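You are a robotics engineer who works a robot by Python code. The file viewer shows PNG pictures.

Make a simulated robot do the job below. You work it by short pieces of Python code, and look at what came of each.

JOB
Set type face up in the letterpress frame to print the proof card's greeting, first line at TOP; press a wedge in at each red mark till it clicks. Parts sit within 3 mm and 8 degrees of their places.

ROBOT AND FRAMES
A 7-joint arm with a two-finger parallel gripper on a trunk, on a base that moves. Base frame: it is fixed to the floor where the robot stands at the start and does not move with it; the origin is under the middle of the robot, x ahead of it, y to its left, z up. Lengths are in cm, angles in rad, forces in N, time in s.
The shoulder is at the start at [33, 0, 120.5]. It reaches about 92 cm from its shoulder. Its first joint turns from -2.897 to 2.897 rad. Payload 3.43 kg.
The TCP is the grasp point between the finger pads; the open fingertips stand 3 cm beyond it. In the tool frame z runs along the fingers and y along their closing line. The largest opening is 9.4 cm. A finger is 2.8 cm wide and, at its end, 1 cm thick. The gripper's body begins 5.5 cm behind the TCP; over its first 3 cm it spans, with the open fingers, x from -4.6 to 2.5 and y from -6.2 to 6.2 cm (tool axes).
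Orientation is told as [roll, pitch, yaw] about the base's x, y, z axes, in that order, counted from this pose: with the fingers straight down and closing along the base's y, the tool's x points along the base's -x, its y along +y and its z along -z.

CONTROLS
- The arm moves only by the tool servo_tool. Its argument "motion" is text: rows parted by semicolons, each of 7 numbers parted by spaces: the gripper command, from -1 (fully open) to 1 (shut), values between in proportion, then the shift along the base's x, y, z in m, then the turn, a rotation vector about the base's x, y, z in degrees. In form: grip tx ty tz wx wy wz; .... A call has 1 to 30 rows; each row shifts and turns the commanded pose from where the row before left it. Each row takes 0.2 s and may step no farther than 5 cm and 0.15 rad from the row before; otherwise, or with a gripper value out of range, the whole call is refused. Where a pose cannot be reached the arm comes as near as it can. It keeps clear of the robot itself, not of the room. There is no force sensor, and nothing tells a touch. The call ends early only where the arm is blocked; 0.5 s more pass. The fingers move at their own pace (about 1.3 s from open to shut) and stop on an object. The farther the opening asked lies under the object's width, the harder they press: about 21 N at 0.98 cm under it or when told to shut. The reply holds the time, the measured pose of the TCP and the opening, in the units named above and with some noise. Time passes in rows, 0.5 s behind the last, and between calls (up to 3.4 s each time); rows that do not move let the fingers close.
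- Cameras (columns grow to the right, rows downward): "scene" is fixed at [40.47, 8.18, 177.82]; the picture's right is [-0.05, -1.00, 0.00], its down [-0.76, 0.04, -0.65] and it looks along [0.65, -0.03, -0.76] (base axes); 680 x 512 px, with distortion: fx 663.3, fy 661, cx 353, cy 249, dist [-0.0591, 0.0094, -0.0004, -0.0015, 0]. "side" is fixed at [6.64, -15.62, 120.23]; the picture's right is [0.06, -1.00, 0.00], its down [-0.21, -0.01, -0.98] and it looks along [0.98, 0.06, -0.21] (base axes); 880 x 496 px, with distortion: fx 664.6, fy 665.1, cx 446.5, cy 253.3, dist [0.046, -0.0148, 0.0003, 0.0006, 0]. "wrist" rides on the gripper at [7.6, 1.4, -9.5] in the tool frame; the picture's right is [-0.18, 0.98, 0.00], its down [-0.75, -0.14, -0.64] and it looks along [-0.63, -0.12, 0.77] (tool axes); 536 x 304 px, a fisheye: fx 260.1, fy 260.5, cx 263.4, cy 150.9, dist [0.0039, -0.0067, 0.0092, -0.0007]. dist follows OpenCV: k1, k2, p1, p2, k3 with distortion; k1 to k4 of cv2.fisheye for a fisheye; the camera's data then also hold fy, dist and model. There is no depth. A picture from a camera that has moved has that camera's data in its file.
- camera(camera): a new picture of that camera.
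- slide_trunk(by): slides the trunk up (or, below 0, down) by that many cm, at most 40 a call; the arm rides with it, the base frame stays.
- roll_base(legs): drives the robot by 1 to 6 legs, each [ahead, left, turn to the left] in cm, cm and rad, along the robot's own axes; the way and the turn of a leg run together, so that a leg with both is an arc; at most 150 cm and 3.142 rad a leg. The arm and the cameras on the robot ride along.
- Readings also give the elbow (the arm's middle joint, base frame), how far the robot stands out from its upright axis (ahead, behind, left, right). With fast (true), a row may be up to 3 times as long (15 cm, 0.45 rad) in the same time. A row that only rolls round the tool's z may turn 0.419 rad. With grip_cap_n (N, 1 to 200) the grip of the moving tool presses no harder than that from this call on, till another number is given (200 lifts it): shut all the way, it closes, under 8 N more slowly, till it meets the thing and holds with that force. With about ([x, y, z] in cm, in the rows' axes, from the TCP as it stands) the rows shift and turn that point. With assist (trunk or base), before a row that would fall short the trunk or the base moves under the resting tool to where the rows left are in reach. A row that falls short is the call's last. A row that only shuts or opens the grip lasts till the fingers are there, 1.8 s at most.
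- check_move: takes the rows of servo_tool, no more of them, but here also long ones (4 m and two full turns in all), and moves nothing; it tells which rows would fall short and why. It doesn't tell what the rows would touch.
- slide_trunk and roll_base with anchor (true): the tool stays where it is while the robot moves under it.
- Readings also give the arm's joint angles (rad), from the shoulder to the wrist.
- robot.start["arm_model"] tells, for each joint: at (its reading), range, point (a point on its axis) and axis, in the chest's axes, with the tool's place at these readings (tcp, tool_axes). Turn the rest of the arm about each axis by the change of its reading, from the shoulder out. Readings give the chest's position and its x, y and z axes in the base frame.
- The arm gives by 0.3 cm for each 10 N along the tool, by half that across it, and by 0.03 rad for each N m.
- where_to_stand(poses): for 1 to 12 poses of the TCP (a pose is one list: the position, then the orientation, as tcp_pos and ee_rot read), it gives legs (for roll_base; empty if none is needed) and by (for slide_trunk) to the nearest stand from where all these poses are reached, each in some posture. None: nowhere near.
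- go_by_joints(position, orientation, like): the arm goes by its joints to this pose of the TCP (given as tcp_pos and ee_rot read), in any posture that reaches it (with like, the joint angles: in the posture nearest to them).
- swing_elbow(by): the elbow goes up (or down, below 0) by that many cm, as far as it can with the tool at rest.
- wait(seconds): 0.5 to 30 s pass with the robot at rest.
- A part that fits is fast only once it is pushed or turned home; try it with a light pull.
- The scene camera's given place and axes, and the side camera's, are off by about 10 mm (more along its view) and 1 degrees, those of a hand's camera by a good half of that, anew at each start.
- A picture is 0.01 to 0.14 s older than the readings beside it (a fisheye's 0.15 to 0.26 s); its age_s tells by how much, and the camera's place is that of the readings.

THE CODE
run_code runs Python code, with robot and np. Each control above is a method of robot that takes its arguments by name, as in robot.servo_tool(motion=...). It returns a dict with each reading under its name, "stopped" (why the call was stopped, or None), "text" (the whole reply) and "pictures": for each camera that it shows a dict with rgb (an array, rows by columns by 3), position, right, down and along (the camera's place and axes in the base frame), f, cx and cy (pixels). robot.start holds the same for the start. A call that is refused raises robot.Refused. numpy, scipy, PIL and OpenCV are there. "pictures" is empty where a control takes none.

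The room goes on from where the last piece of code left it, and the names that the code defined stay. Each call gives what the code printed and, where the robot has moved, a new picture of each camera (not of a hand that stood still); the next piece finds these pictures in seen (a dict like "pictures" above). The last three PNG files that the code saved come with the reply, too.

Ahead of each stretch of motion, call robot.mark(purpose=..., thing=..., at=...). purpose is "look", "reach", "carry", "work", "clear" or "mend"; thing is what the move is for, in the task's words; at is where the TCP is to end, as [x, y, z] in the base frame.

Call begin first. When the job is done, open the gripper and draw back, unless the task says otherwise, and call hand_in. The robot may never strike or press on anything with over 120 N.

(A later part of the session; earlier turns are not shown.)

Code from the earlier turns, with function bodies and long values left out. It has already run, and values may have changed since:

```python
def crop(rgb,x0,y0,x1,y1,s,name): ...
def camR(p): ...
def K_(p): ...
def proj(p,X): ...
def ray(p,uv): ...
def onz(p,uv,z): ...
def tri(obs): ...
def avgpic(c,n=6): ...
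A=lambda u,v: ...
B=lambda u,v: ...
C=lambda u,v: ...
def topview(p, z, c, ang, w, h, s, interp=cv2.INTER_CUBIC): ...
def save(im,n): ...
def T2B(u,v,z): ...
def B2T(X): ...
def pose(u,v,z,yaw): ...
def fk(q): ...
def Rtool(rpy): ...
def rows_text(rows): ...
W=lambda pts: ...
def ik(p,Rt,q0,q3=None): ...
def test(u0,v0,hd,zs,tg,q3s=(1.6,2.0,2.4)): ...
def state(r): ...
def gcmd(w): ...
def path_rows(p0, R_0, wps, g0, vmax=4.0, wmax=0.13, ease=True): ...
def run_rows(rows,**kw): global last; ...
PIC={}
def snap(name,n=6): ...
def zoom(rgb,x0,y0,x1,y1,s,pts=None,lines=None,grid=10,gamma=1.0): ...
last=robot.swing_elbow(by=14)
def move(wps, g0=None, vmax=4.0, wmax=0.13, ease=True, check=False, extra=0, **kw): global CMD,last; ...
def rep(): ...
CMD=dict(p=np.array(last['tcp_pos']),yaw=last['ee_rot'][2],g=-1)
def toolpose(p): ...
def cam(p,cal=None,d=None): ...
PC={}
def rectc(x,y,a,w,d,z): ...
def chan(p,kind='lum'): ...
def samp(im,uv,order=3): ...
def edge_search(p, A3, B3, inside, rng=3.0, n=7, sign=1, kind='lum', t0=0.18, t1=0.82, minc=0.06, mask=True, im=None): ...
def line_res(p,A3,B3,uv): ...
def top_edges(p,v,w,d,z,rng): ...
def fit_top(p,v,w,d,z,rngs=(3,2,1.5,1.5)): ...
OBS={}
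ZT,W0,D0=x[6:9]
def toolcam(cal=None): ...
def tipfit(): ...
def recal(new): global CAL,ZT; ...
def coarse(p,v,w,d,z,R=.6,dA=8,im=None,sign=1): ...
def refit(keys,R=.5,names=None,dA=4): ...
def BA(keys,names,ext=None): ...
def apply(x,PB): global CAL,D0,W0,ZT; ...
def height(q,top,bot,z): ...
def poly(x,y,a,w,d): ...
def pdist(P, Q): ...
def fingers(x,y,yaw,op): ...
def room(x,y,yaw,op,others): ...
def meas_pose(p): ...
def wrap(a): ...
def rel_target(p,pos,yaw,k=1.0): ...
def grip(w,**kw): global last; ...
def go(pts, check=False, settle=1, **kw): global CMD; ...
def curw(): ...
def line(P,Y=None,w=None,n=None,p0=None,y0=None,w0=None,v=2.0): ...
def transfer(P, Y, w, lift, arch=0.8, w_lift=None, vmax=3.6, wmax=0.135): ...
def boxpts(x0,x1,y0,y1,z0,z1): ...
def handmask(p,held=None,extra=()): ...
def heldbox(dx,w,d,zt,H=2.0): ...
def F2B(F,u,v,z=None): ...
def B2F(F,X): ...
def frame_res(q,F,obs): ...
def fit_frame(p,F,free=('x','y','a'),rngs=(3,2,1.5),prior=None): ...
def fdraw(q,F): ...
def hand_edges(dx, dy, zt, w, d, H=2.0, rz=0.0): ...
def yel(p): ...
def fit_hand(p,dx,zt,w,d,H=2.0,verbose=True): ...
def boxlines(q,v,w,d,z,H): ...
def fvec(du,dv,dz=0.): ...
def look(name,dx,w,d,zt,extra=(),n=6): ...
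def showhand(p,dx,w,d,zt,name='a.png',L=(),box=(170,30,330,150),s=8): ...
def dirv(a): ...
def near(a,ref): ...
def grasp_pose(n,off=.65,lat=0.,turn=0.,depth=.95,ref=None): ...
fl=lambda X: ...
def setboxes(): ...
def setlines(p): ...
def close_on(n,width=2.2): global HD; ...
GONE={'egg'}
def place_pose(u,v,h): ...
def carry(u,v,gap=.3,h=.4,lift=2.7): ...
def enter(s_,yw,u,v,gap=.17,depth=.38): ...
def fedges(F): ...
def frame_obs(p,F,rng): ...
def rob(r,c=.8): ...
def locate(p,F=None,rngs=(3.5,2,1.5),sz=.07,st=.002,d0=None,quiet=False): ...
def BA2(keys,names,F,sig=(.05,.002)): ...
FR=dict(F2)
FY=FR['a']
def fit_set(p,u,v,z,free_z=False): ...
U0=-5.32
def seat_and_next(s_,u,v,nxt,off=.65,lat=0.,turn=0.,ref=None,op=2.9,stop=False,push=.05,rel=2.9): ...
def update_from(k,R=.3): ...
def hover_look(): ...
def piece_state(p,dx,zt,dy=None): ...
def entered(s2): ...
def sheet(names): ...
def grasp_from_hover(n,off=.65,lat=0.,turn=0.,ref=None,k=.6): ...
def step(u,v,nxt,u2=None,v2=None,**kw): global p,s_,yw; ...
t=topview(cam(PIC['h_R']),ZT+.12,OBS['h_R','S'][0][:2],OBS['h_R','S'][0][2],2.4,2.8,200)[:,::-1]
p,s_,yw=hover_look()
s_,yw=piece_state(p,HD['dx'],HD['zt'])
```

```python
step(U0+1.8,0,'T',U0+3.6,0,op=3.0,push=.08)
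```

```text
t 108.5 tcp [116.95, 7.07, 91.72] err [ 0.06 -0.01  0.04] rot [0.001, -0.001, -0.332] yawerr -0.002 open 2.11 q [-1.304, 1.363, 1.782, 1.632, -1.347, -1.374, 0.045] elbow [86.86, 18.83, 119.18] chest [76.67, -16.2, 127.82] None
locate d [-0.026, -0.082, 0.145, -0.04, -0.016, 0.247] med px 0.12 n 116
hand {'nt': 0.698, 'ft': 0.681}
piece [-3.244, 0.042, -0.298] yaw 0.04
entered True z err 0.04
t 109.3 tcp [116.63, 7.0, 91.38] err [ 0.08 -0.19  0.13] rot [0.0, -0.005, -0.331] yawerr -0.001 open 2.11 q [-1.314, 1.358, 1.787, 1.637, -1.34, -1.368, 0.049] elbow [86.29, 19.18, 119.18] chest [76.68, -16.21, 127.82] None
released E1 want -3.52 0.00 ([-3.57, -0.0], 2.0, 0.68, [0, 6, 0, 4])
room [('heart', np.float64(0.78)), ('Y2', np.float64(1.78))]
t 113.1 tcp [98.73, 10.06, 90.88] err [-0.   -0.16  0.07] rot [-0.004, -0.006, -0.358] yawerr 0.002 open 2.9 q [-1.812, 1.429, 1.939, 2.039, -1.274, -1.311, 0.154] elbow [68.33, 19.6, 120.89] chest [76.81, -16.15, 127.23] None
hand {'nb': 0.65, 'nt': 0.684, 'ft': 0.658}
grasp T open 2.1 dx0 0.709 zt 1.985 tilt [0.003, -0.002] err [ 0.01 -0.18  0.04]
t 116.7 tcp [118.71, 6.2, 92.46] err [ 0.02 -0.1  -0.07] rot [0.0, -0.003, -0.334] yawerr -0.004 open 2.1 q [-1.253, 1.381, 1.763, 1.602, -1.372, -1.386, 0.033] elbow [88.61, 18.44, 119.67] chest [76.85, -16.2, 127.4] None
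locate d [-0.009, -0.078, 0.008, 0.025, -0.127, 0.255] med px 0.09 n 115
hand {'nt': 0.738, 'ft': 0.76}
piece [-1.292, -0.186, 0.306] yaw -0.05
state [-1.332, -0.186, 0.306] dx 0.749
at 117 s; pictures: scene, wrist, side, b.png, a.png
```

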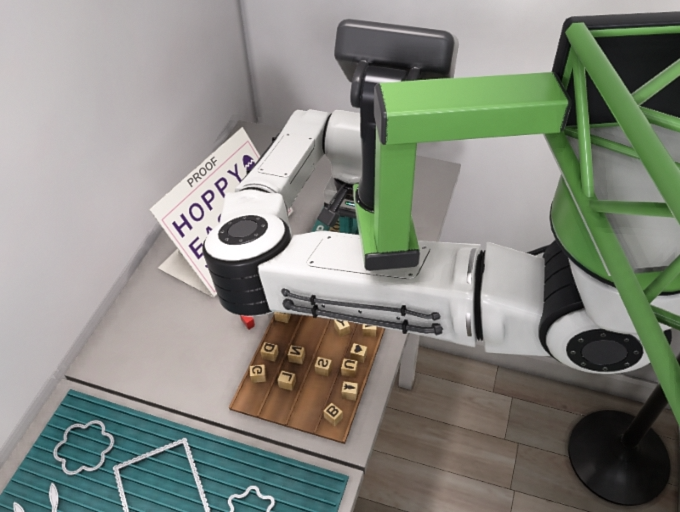

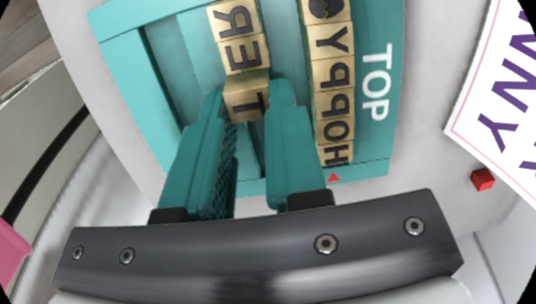

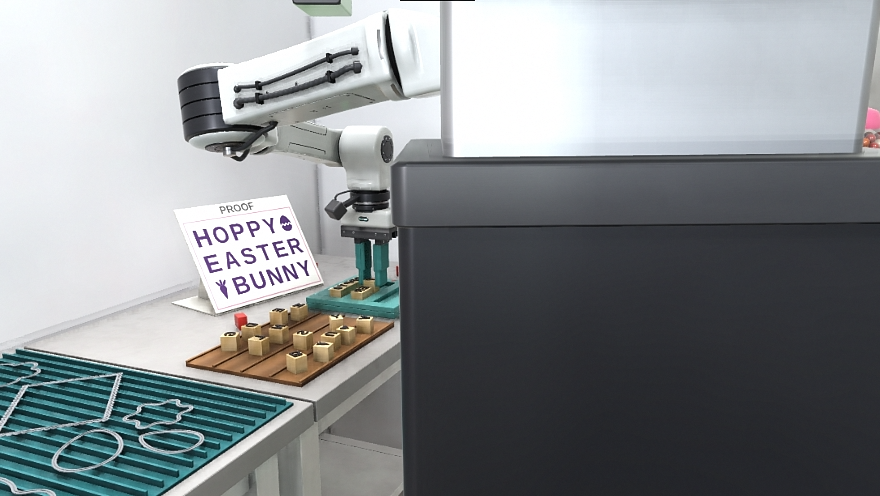

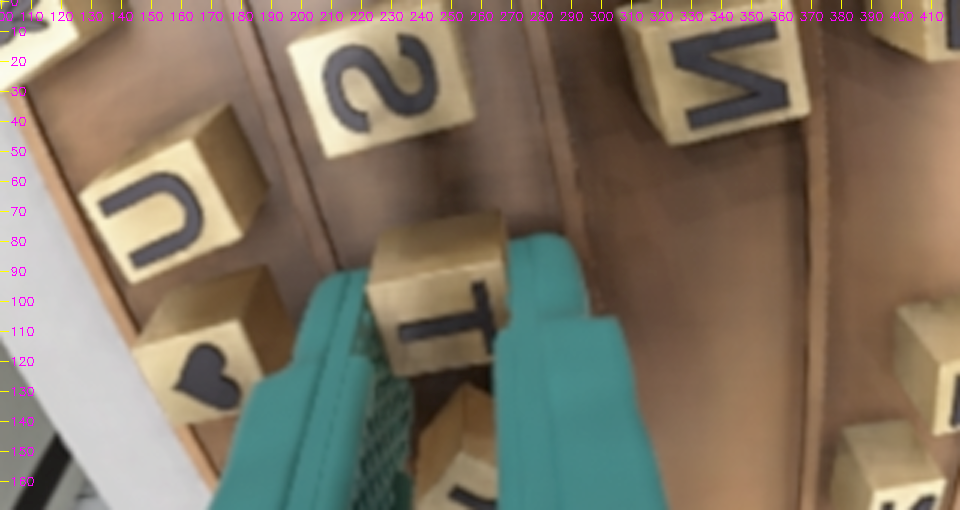

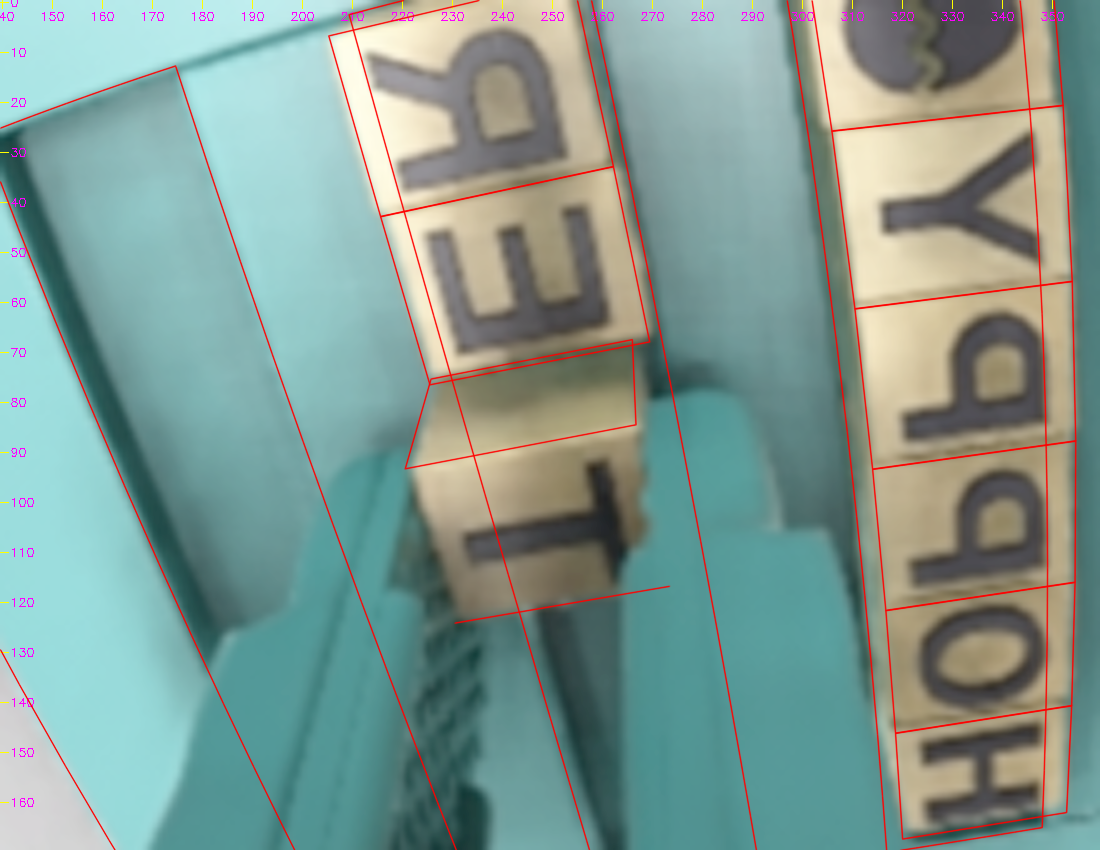

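```python
step(U0+3.6,0,'S',U0+5.4,.08,op=2.9,lat=.24,push=.08)
```

```text
t 117.6 tcp [118.53, 6.46, 91.95] err [-0.01 -0.09  0.11] rot [-0.001, -0.003, -0.333] yawerr -0.004 open 2.1 q [-1.258, 1.37, 1.768, 1.595, -1.363, -1.379, 0.042] elbow [88.54, 18.09, 119.36] chest [76.84, -16.2, 127.4] None
locate d [0.074, -0.091, 0.058, 0.043, -0.079, 0.26] med px 0.09 n 115
hand {'nt': 0.753, 'ft': 0.754}
piece [-1.523, 0.046, -0.188] yaw -0.03
entered False z err 0.11
at 118 s; pictures: scene, wrist, side, a.png
```

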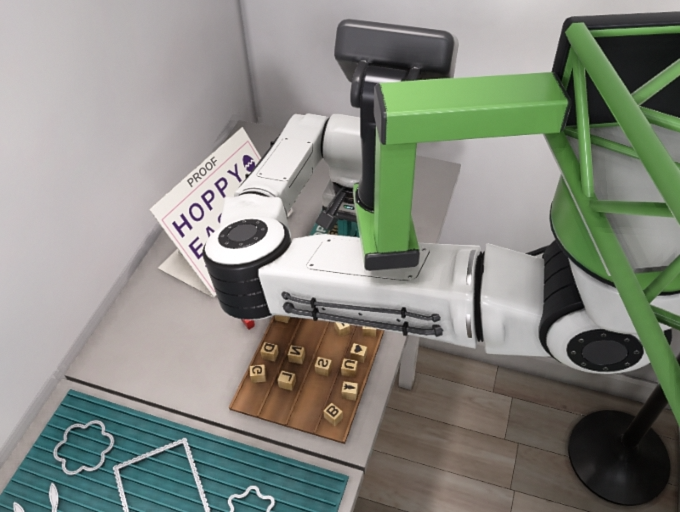

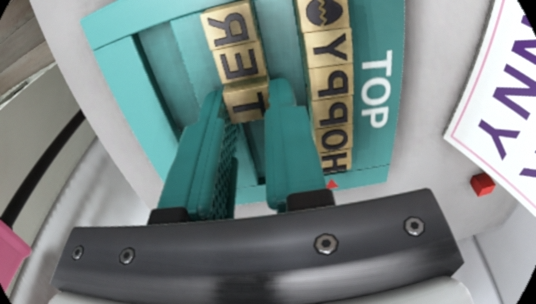

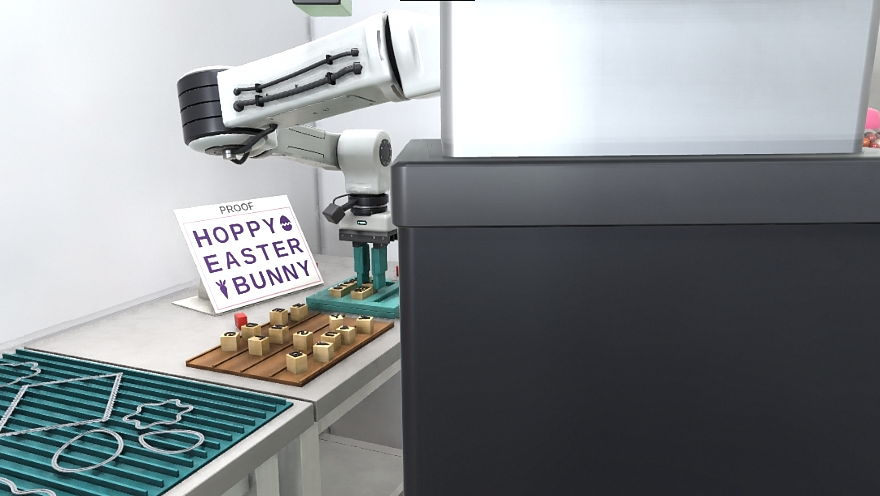

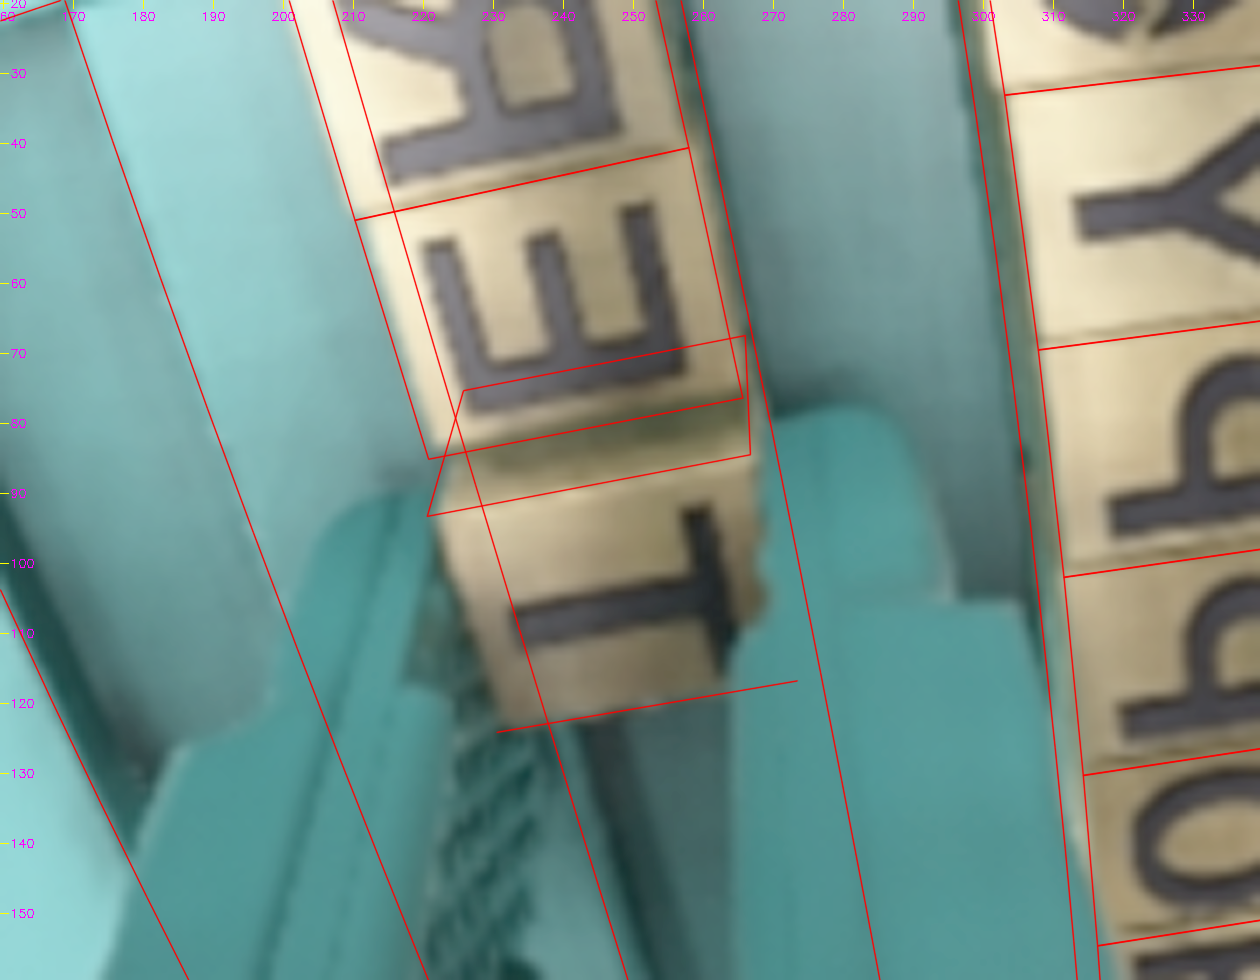

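```python
def nudge(du,dv,dz):
    global p,s_,yw
    c0=CMD['p'].copy(); go([(c0+fvec(du,dv,dz*.3),CMD['yaw'],curw()),(c0+fvec(du,dv,dz),CMD['yaw'],curw())],settle=1); rep()
    p,s_,yw=look('n_'+HD['n'],HD['dx'],1.8,2.2,HD['zt'],setboxes(),4); showhand(p,HD['dx'],1.8,2.2,HD['zt'],L=setlines(p),box=(160,20,340,160),s=6)
nudge(0,-.06,-.22)
```

```text
t 118.4 tcp [118.55, 6.4, 91.6] err [ 0.03 -0.09 -0.02] rot [-0.001, -0.003, -0.333] yawerr -0.004 open 2.1 q [-1.26, 1.367, 1.77, 1.595, -1.36, -1.377, 0.042] elbow [88.56, 18.29, 118.92] chest [76.85, -16.2, 127.4] None
locate d [-0.092, -0.098, 0.026, 0.002, -0.098, 0.373] med px 0.13 n 123
hand {'nt': 0.726, 'ft': 0.753}
piece [-1.707, 0.011, -0.506] yaw 0.05
at 118 s; pictures: scene, wrist, side, a.png
```

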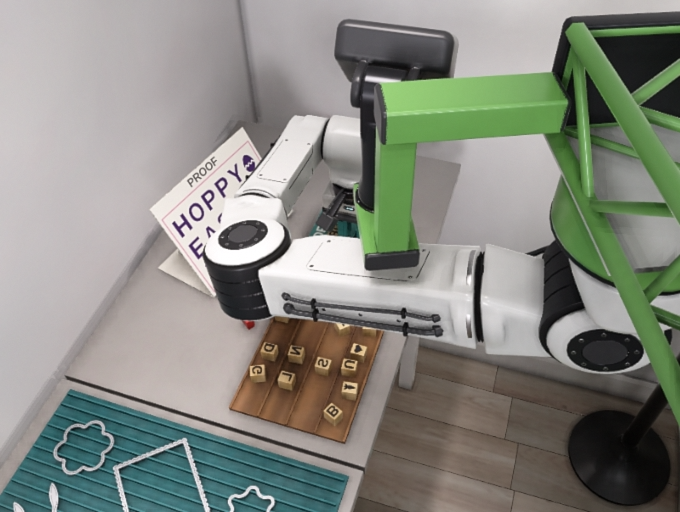

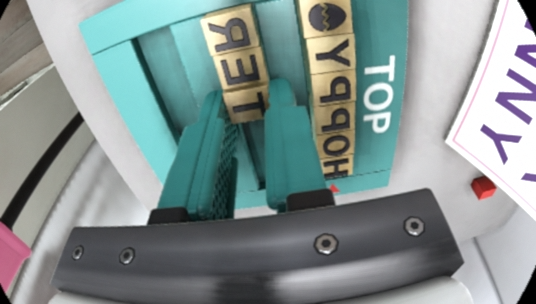

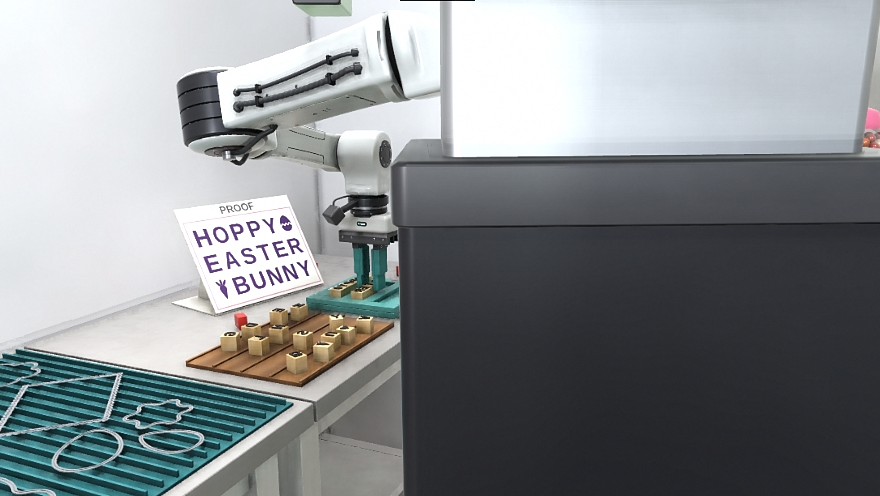

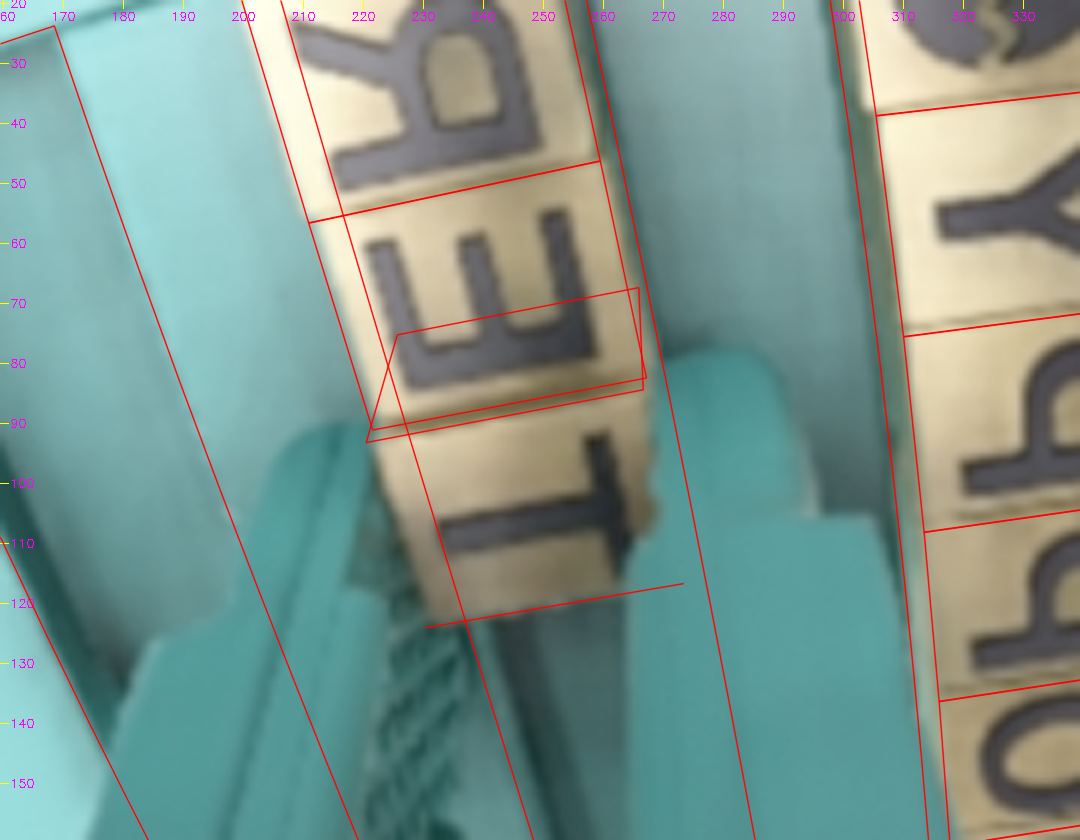

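```python
enter.__defaults__=(.17,.48)
seat_and_next(s_,U0+3.6,0,'S',op=2.9,lat=.24,push=.06)
save(zoom(PIC['g_S']['rgb'],100,0,420,170,3,gamma=.8),'b.png')
if 2.0<last['opening']<2.25: carry(U0+5.4,.08); p,s_,yw=hover_look()
```

```text
t 119.1 tcp [118.41, 6.45, 91.44] err [-0.04 -0.07  0.04] rot [-0.001, -0.001, -0.333] yawerr -0.004 open 2.1 q [-1.26, 1.365, 1.773, 1.592, -1.356, -1.377, 0.044] elbow [88.37, 18.31, 119.02] chest [76.84, -16.2, 127.4] None
released T want -1.72 0.00 ([-1.68, 0.08], 0.7, 0.62, [7, 5, 3, 7])
room [('U', np.float64(0.5)), ('N1', np.float64(0.78))]
t 123.1 tcp [95.04, 11.74, 90.61] err [-0.01 -0.04 -0.2 ] rot [0.003, 0.001, -0.308] yawerr -0.001 open 2.93 q [-1.922, 1.449, 1.97, 2.066, -1.26, -1.285, 0.176] elbow [64.61, 18.52, 121.45] chest [76.91, -16.16, 127.53] None
hand {'nb': 0.742, 'nt': 0.681, 'ft': 0.77}
grasp S open 2.12 dx0 0.715 zt 1.776 tilt [0.003, 0.001] err [ 0.01 -0.03 -0.24]
t 127.2 tcp [120.56, 5.55, 92.36] err [ 0.14 -0.24  0.04] rot [-0.001, 0.001, -0.334] yawerr -0.004 open 2.11 q [-1.203, 1.372, 1.749, 1.546, -1.375, -1.391, 0.038] elbow [90.27, 17.8, 119.62] chest [76.77, -16.23, 127.37] None
locate d [0.038, -0.003, -0.013, 0.059, -0.153, 0.211] med px 0.10 n 121
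hand {'nt': 0.687, 'ft': 0.767}
piece [0.614, -0.182, 0.276] yaw -0.09
state [0.602, -0.182, 0.276] dx 0.727
at 127 s; pictures: scene, wrist, side, b.png, a.png
```

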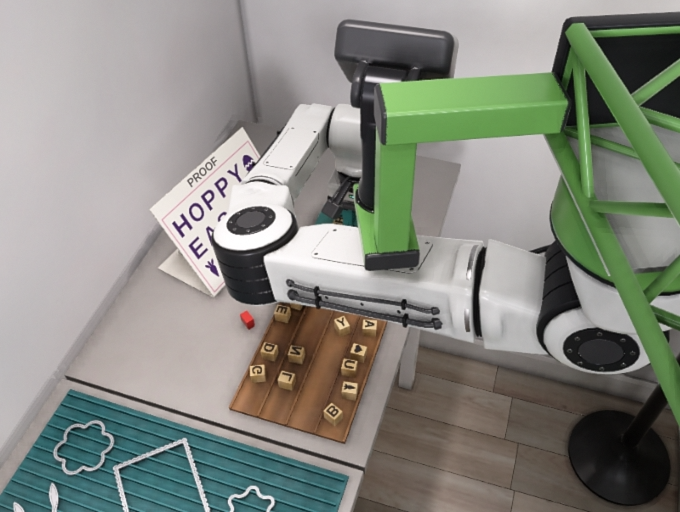

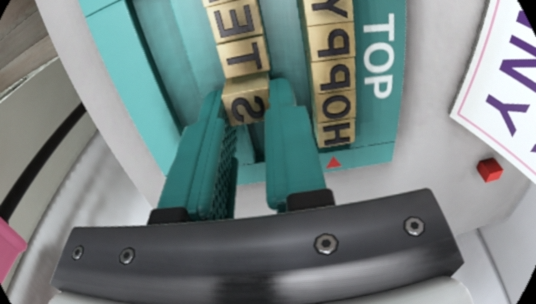

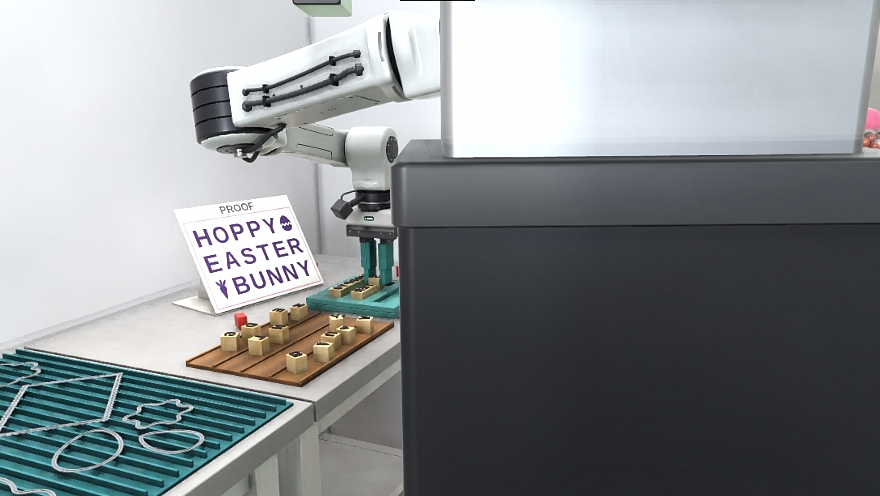

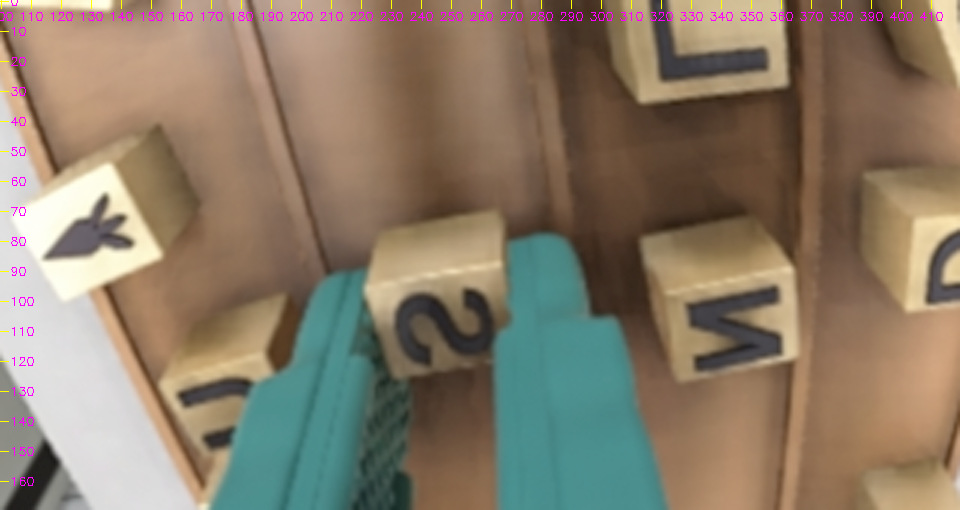

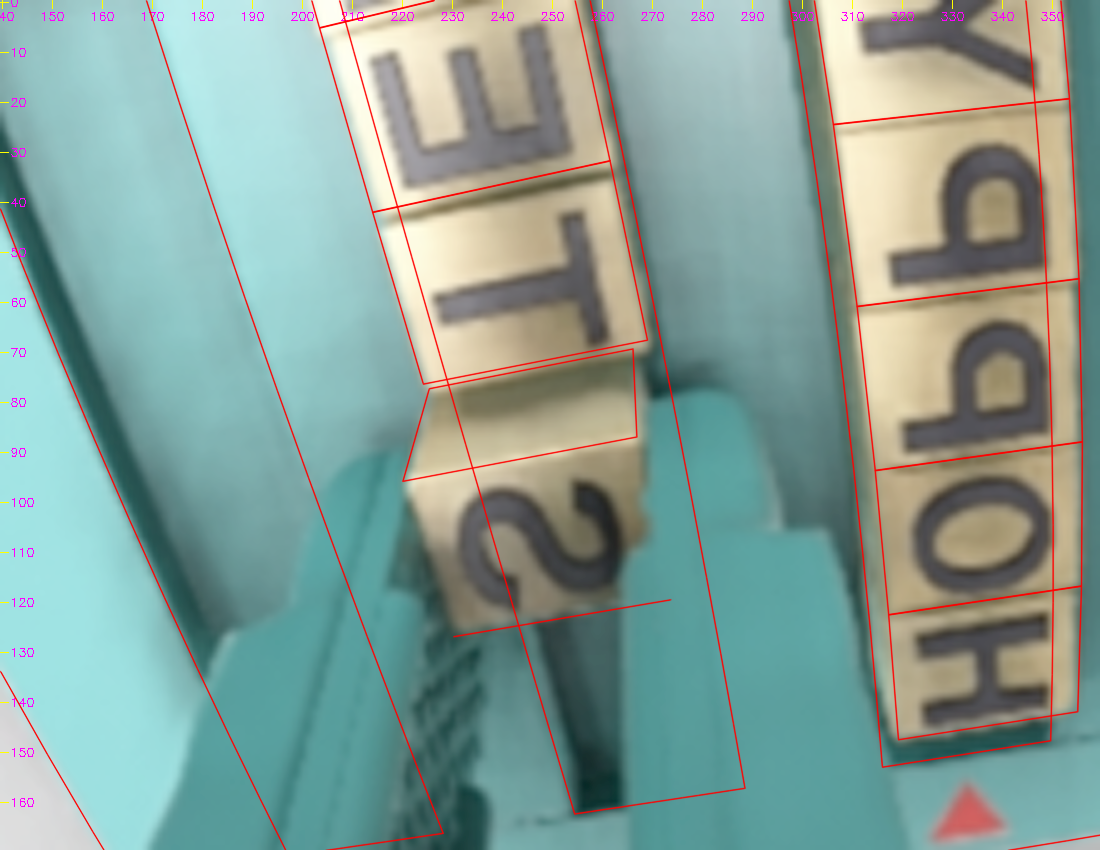

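```python
def chk(pts):
    rows=[];p_=CMD['p'].copy();y=CMD['yaw']
    for P,Y in pts:
        n=int(np.ceil(max(abs(Y-y)/2.5,.01)))
        for i in range(n): rows.append([CMD['g'],*((np.array(P)-p_)/100/n),0,0,np.degrees(Y-y)/n])
        p_=np.array(P,float);y=Y
    return robot.check_move(motion=rows_text(rows))['text']
for n in('A','U'):
    for ref in(FY+3.1,FY-3.1):
        G,Y=grasp_pose(n,.65,ref=ref); print(n,round(np.degrees(Y-FY)),chk([(CMD['p']+[0,0,2],CMD['yaw']),(G+[0,0,2.6],Y),(G,Y)]))
print(last['text'])
```

```text
A 193 would fall short: row 3 (row 3: joint 6, 7 at its end (1 is at the shoulder); short by 0.6 cm and 0.105 rad; another posture of the arm reaches the last pose; with assist the robot looks for a place from which the rows are in reach)
A -167 every row is in reach
U 186 every row is in reach
U -174 every row is in reach
time: 127.2
tcp_pos: [120.56, 5.55, 92.36]
ee_rot: [-0.001, 0.001, -0.334]
opening: 2.11
joint angles: [-1.203, 1.372, 1.749, 1.546, -1.375, -1.391, 0.038]
elbow: [90.27, 17.8, 119.62]
joints allow a turn about the tool's z of: [2.269, -3.316]
trunk travel left (down, up): [-47.0, 14.0]
robot x, y, heading: [44.08, -18.81, 0.083]
stands out: [85.3, 45.0, 39.5, 32.5]
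chest position: [76.77, -16.23, 127.37]
chest axes: [[0.9964, 0.0852, -0.0002], [-0.0852, 0.9964, -0.0001], [0.0002, 0.0001, 1.0]]
at 127 s; pictures: scene, wrist, side
```

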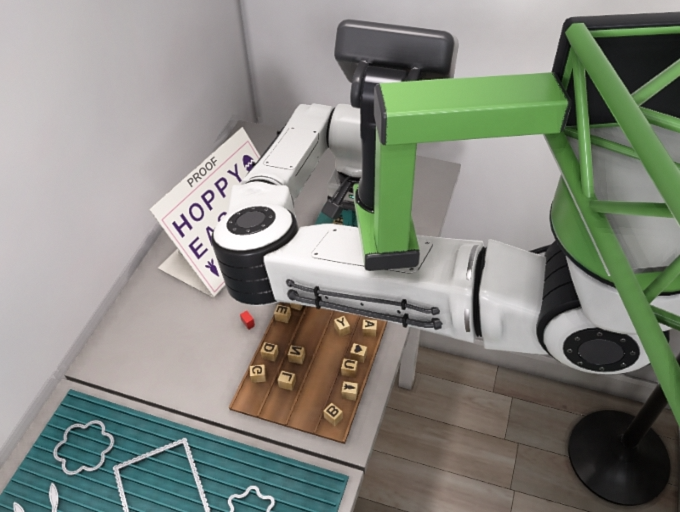

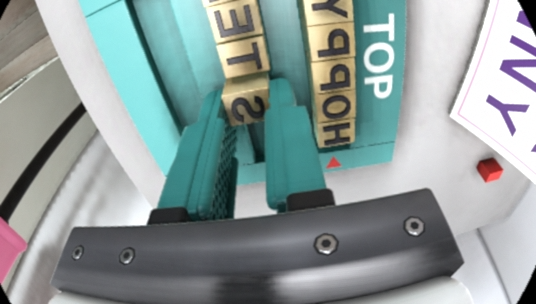

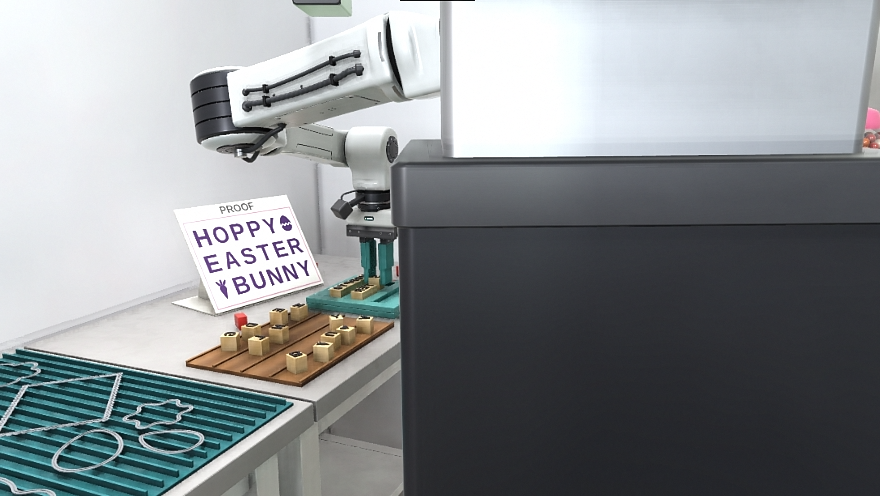

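```python
def enter(s_,yw,u,v,gap=.2,depth=.48):
    c0=CMD['p'].copy(); Y=CMD['yaw']-yw; w=curw(); du=min(0,u+gap-s_[0])*.85; dv=(v-s_[1])*.85; dz=-depth-s_[2]
    go([(c0+fvec(du,dv,min(0,.22-s_[2])),Y,w),(c0+fvec(du,dv,dz*.6),Y,w),(c0+fvec(du,dv,dz),Y,w)],settle=1); rep()
    p,s2,y2=look('e_'+HD['n'],HD['dx'],1.8,2.2,HD['zt'],setboxes(),4); return p,s2,y2
enter.__defaults__=(.26,.48)
step(U0+5.4,0,'A',U0+7.2,.08,op=3.0,ref=FY-3.1,push=.1)
enter.__defaults__=(.2,.48)
```

```text
t 128.2 tcp [120.34, 5.77, 91.45] err [ 0.08 -0.24 -0.11] rot [-0.001, -0.001, -0.334] yawerr -0.006 open 2.11 q [-1.206, 1.37, 1.77, 1.539, -1.375, -1.368, 0.045] elbow [90.17, 17.7, 119.15] chest [76.77, -16.22, 127.42] None
locate d [0.012, -0.031, 0.104, -0.013, -0.14, 0.262] med px 0.11 n 115
hand {'nb': 0.738, 'nt': 0.758, 'ft': 0.763}
piece [0.289, 0.002, -0.379] yaw -0.04
entered True z err -0.11
t 128.9 tcp [120.18, 5.79, 91.41] err [ 0.21 -0.32  0.2 ] rot [-0.003, -0.001, -0.334] yawerr -0.006 open 2.11 q [-1.213, 1.367, 1.772, 1.541, -1.372, -1.365, 0.049] elbow [90.05, 17.68, 119.2] chest [76.77, -16.24, 127.42] None
released S want 0.08 0.00 None
room [('Y2', np.float64(0.59)), ('heart', np.float64(2.74))]
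t 136.2 tcp [100.64, 4.16, 90.71] err [-0.09 -0.17 -0.1 ] rot [0.002, 0.002, 3.039] yawerr 0.002 open 2.92 q [-1.63, 1.501, 2.028, 2.121, -1.26, -1.222, 2.768] elbow [74.88, 20.91, 123.26] chest [76.67, -16.2, 127.76] None
hand {'nb': 0.813, 'nt': 0.761}
grasp A open 2.09 dx0 0.832 zt 1.869 tilt [-0.005, 0.002] err [-0.1  -0.2  -0.12]
t 143.4 tcp [122.25, 5.12, 92.41] err [ 0.02 -0.05 -0.  ] rot [0.0, -0.007, -0.334] yawerr -0.004 open 2.09 q [-1.178, 1.203, 1.545, 1.504, -1.203, -1.566, 0.096] elbow [90.87, 15.78, 114.08] chest [76.76, -16.14, 127.49] None
locate d [-0.009, -0.111, 0.018, 0.172, -0.14, 0.21] med px 0.12 n 127
hand {'nb': 1.007, 'nt': 0.845, 'ft': 0.837}
piece [2.268, -0.028, 0.347] yaw -0.09
state [2.259, -0.028, 0.347] dx 0.841
at 143 s; pictures: scene, wrist, side, b.png, a.png
```

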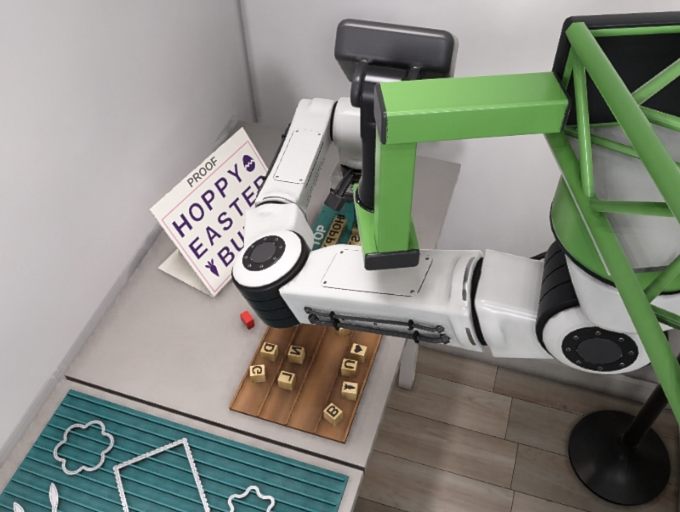

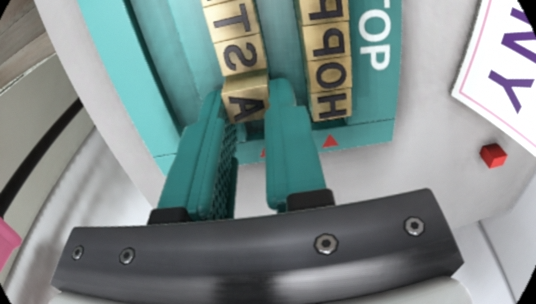

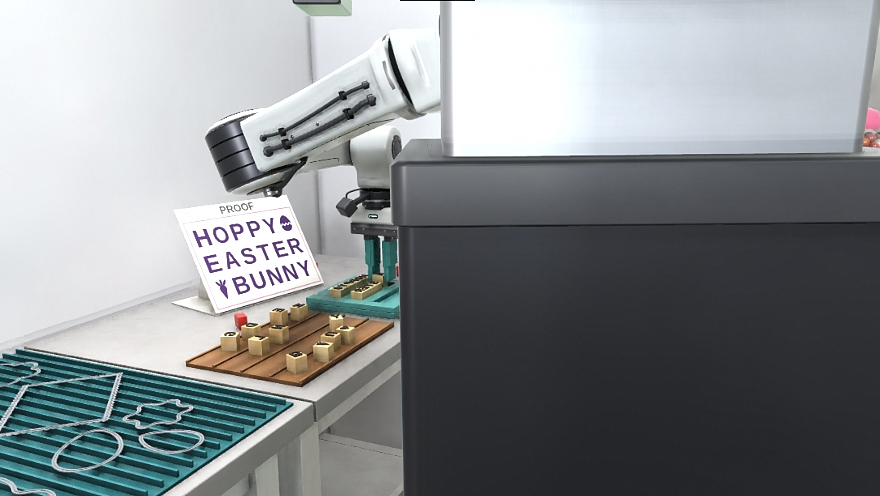

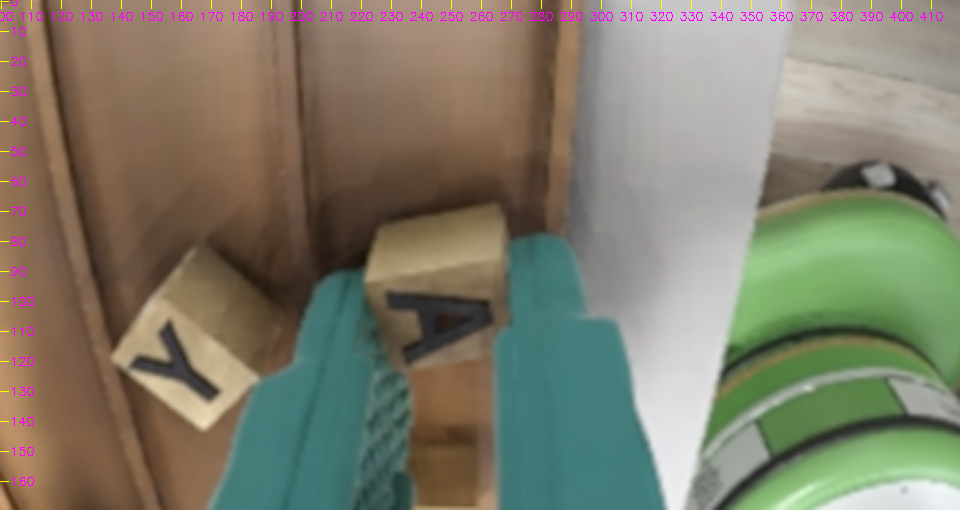

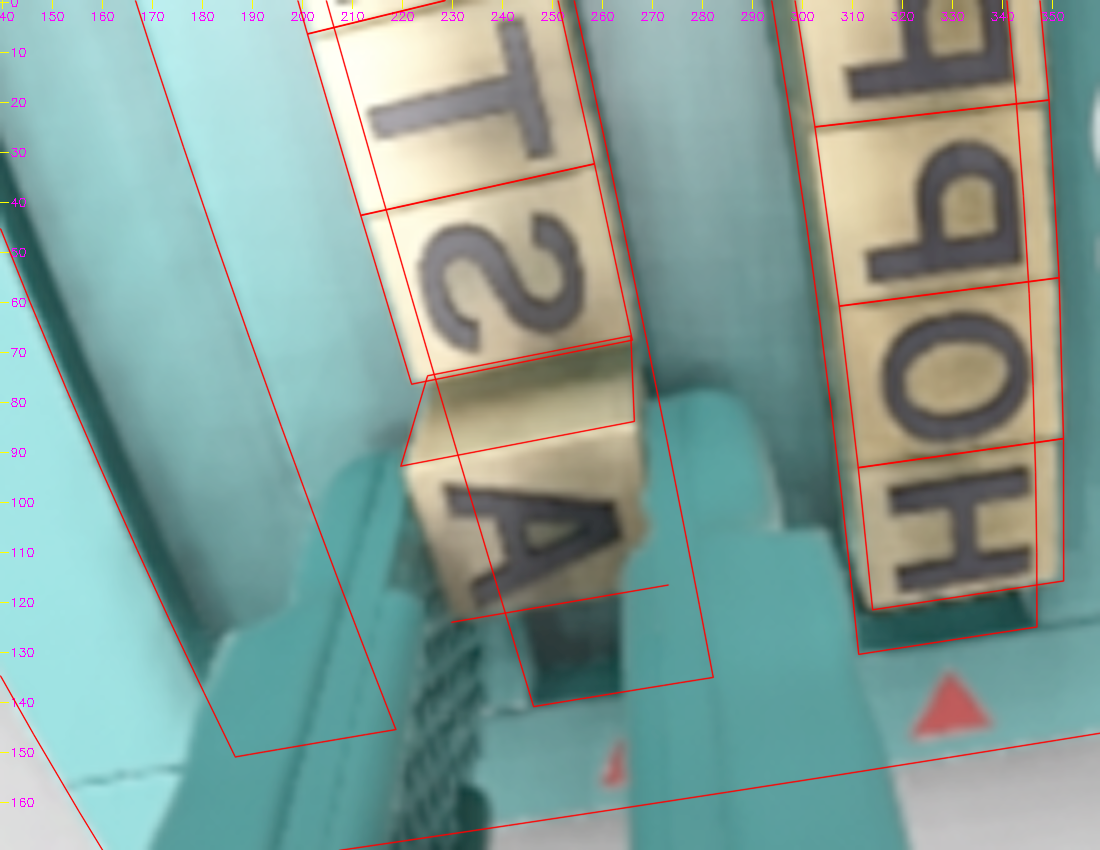

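```python
step(U0+7.2,0,'E2',stop=True,op=2.9,off=.42,push=.08)
```

```text
t 144.3 tcp [122.09, 5.16, 91.6] err [-0.01 -0.08  0.02] rot [-0.003, -0.001, -0.329] yawerr -0.001 open 2.09 q [-1.18, 1.192, 1.553, 1.499, -1.192, -1.56, 0.096] elbow [90.7, 15.87, 114.07] chest [76.76, -16.14, 127.49] None
locate d [0.03, -0.092, 0.286, 0.143, -0.145, 0.117] med px 0.13 n 120
hand {'nb': 0.836, 'nt': 0.848, 'ft': 0.836}
piece [2.089, -0.028, -0.245] yaw 0.14
entered True z err 0.02
t 144.9 tcp [121.83, 5.07, 91.43] err [ 0.01 -0.27  0.33] rot [-0.001, -0.002, -0.331] yawerr -0.003 open 2.09 q [-1.185, 1.187, 1.557, 1.503, -1.187, -1.557, 0.098] elbow [90.5, 15.56, 113.58] chest [76.75, -16.15, 127.5] None
released A want 1.88 0.00 ([1.92, 0.01], -0.7, 0.65, [7, 5, 6, 7])
room [('N2', np.float64(0.26)), ('N2', np.float64(2.07))]
t 148.2 tcp [104.94, 18.37, 93.36] err [-0.08 -0.09 -0.05] rot [0.0, -0.005, -0.286] yawerr -0.004 open 2.92 q [-1.735, 1.23, 1.623, 1.73, -1.227, -1.571, 0.37] elbow [71.77, 18.59, 114.9] chest [76.72, -16.26, 127.58] None
h_E2 ['E2', 'N2', 'Y2', 'U', 'heart']
{'E2': [-0.05, -0.01, 0.01], 'N2': [-0.06, 0.08, -0.07], 'Y2': [-0.02, 0.03, -0.0], 'U': [0.03, 0.01, -0.01], 'heart': [0.01, 0.05, -0.01]}
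at 148 s; pictures: scene, wrist, side, a.png
```

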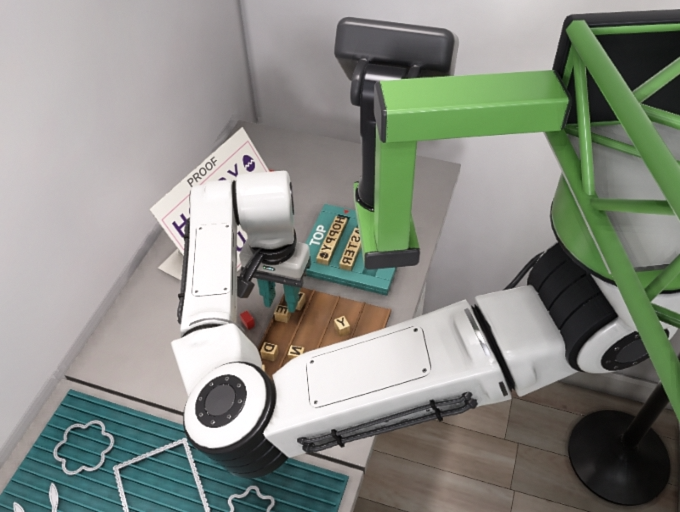

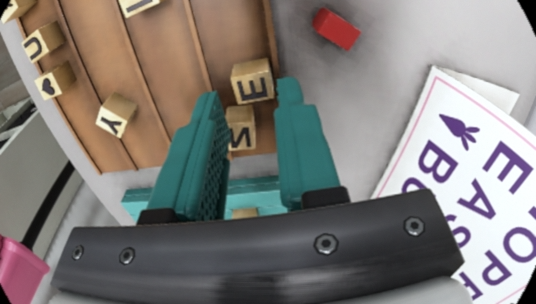

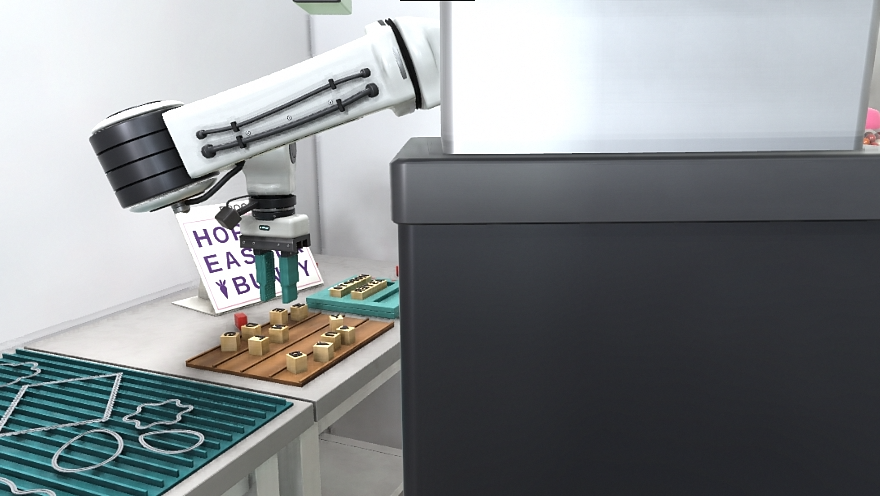

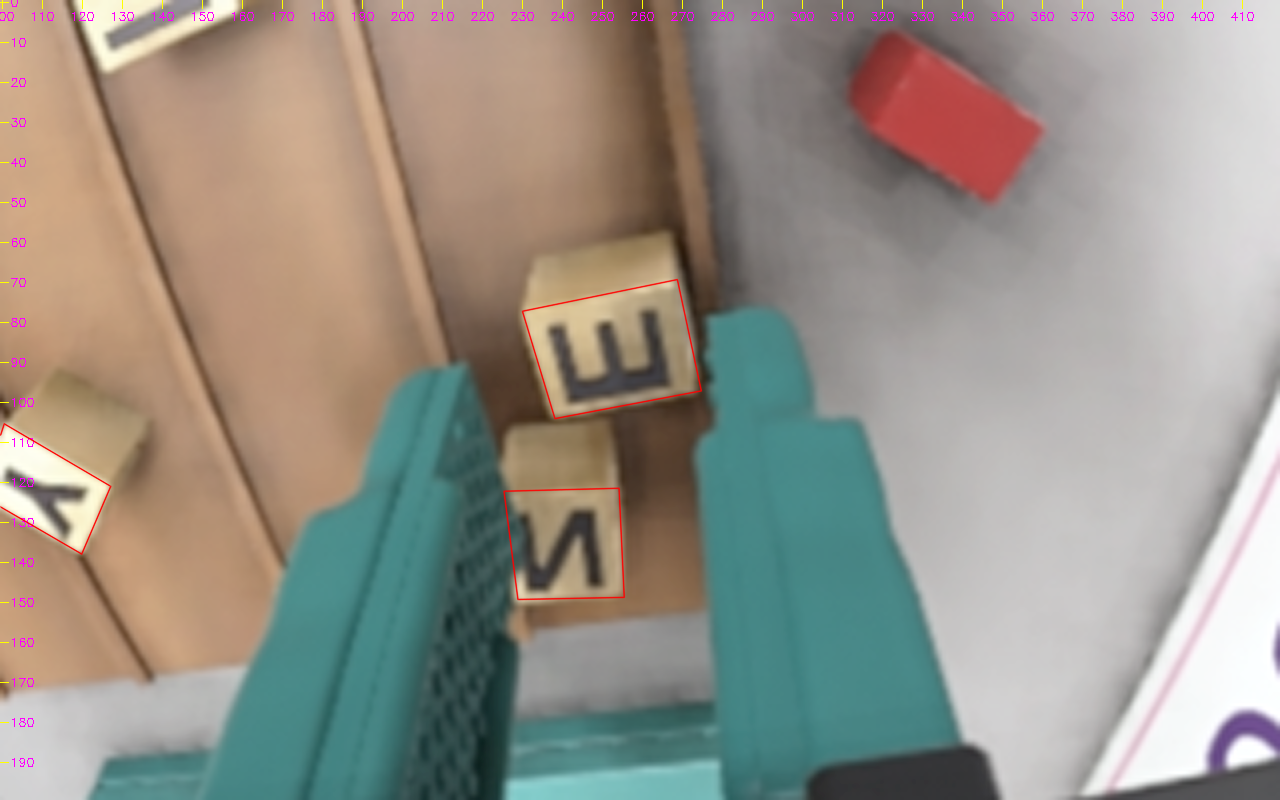

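```python
grasp_from_hover('E2',off=.45,k=.9)
save(zoom(PIC['g_E2']['rgb'],100,0,420,170,3,gamma=.8),'b.png')
if 2.0<last['opening']<2.25 and HD['zt']<2.3: carry(U0+9.0,.08); p,s_,yw=hover_look()
```

```text
hand {'nb': 0.408, 'nt': 0.364, 'ft': 0.4}
grasp E2 open 2.11 dx0 0.453 zt 2.098 tilt [-0.001, -0.001] err [-0.06 -0.06 -0.02]
t 153.1 tcp [123.54, 4.63, 92.71] err [-0.04 -0.08  0.07] rot [-0.001, 0.003, -0.331] yawerr -0.001 open 2.11 q [-1.133, 1.206, 1.529, 1.459, -1.206, -1.571, 0.099] elbow [92.13, 15.27, 114.61] chest [76.73, -16.27, 127.58] None
locate d [0.065, -0.03, -0.015, 0.084, -0.141, 0.109] med px 0.13 n 117
hand {'nb': 0.652, 'nt': 0.355, 'ft': 0.421}
piece [4.054, -0.018, 0.338] yaw -0.04
state [4.119, -0.018, 0.338] dx 0.388
at 153 s; pictures: scene, wrist, side, b.png, a.png
```

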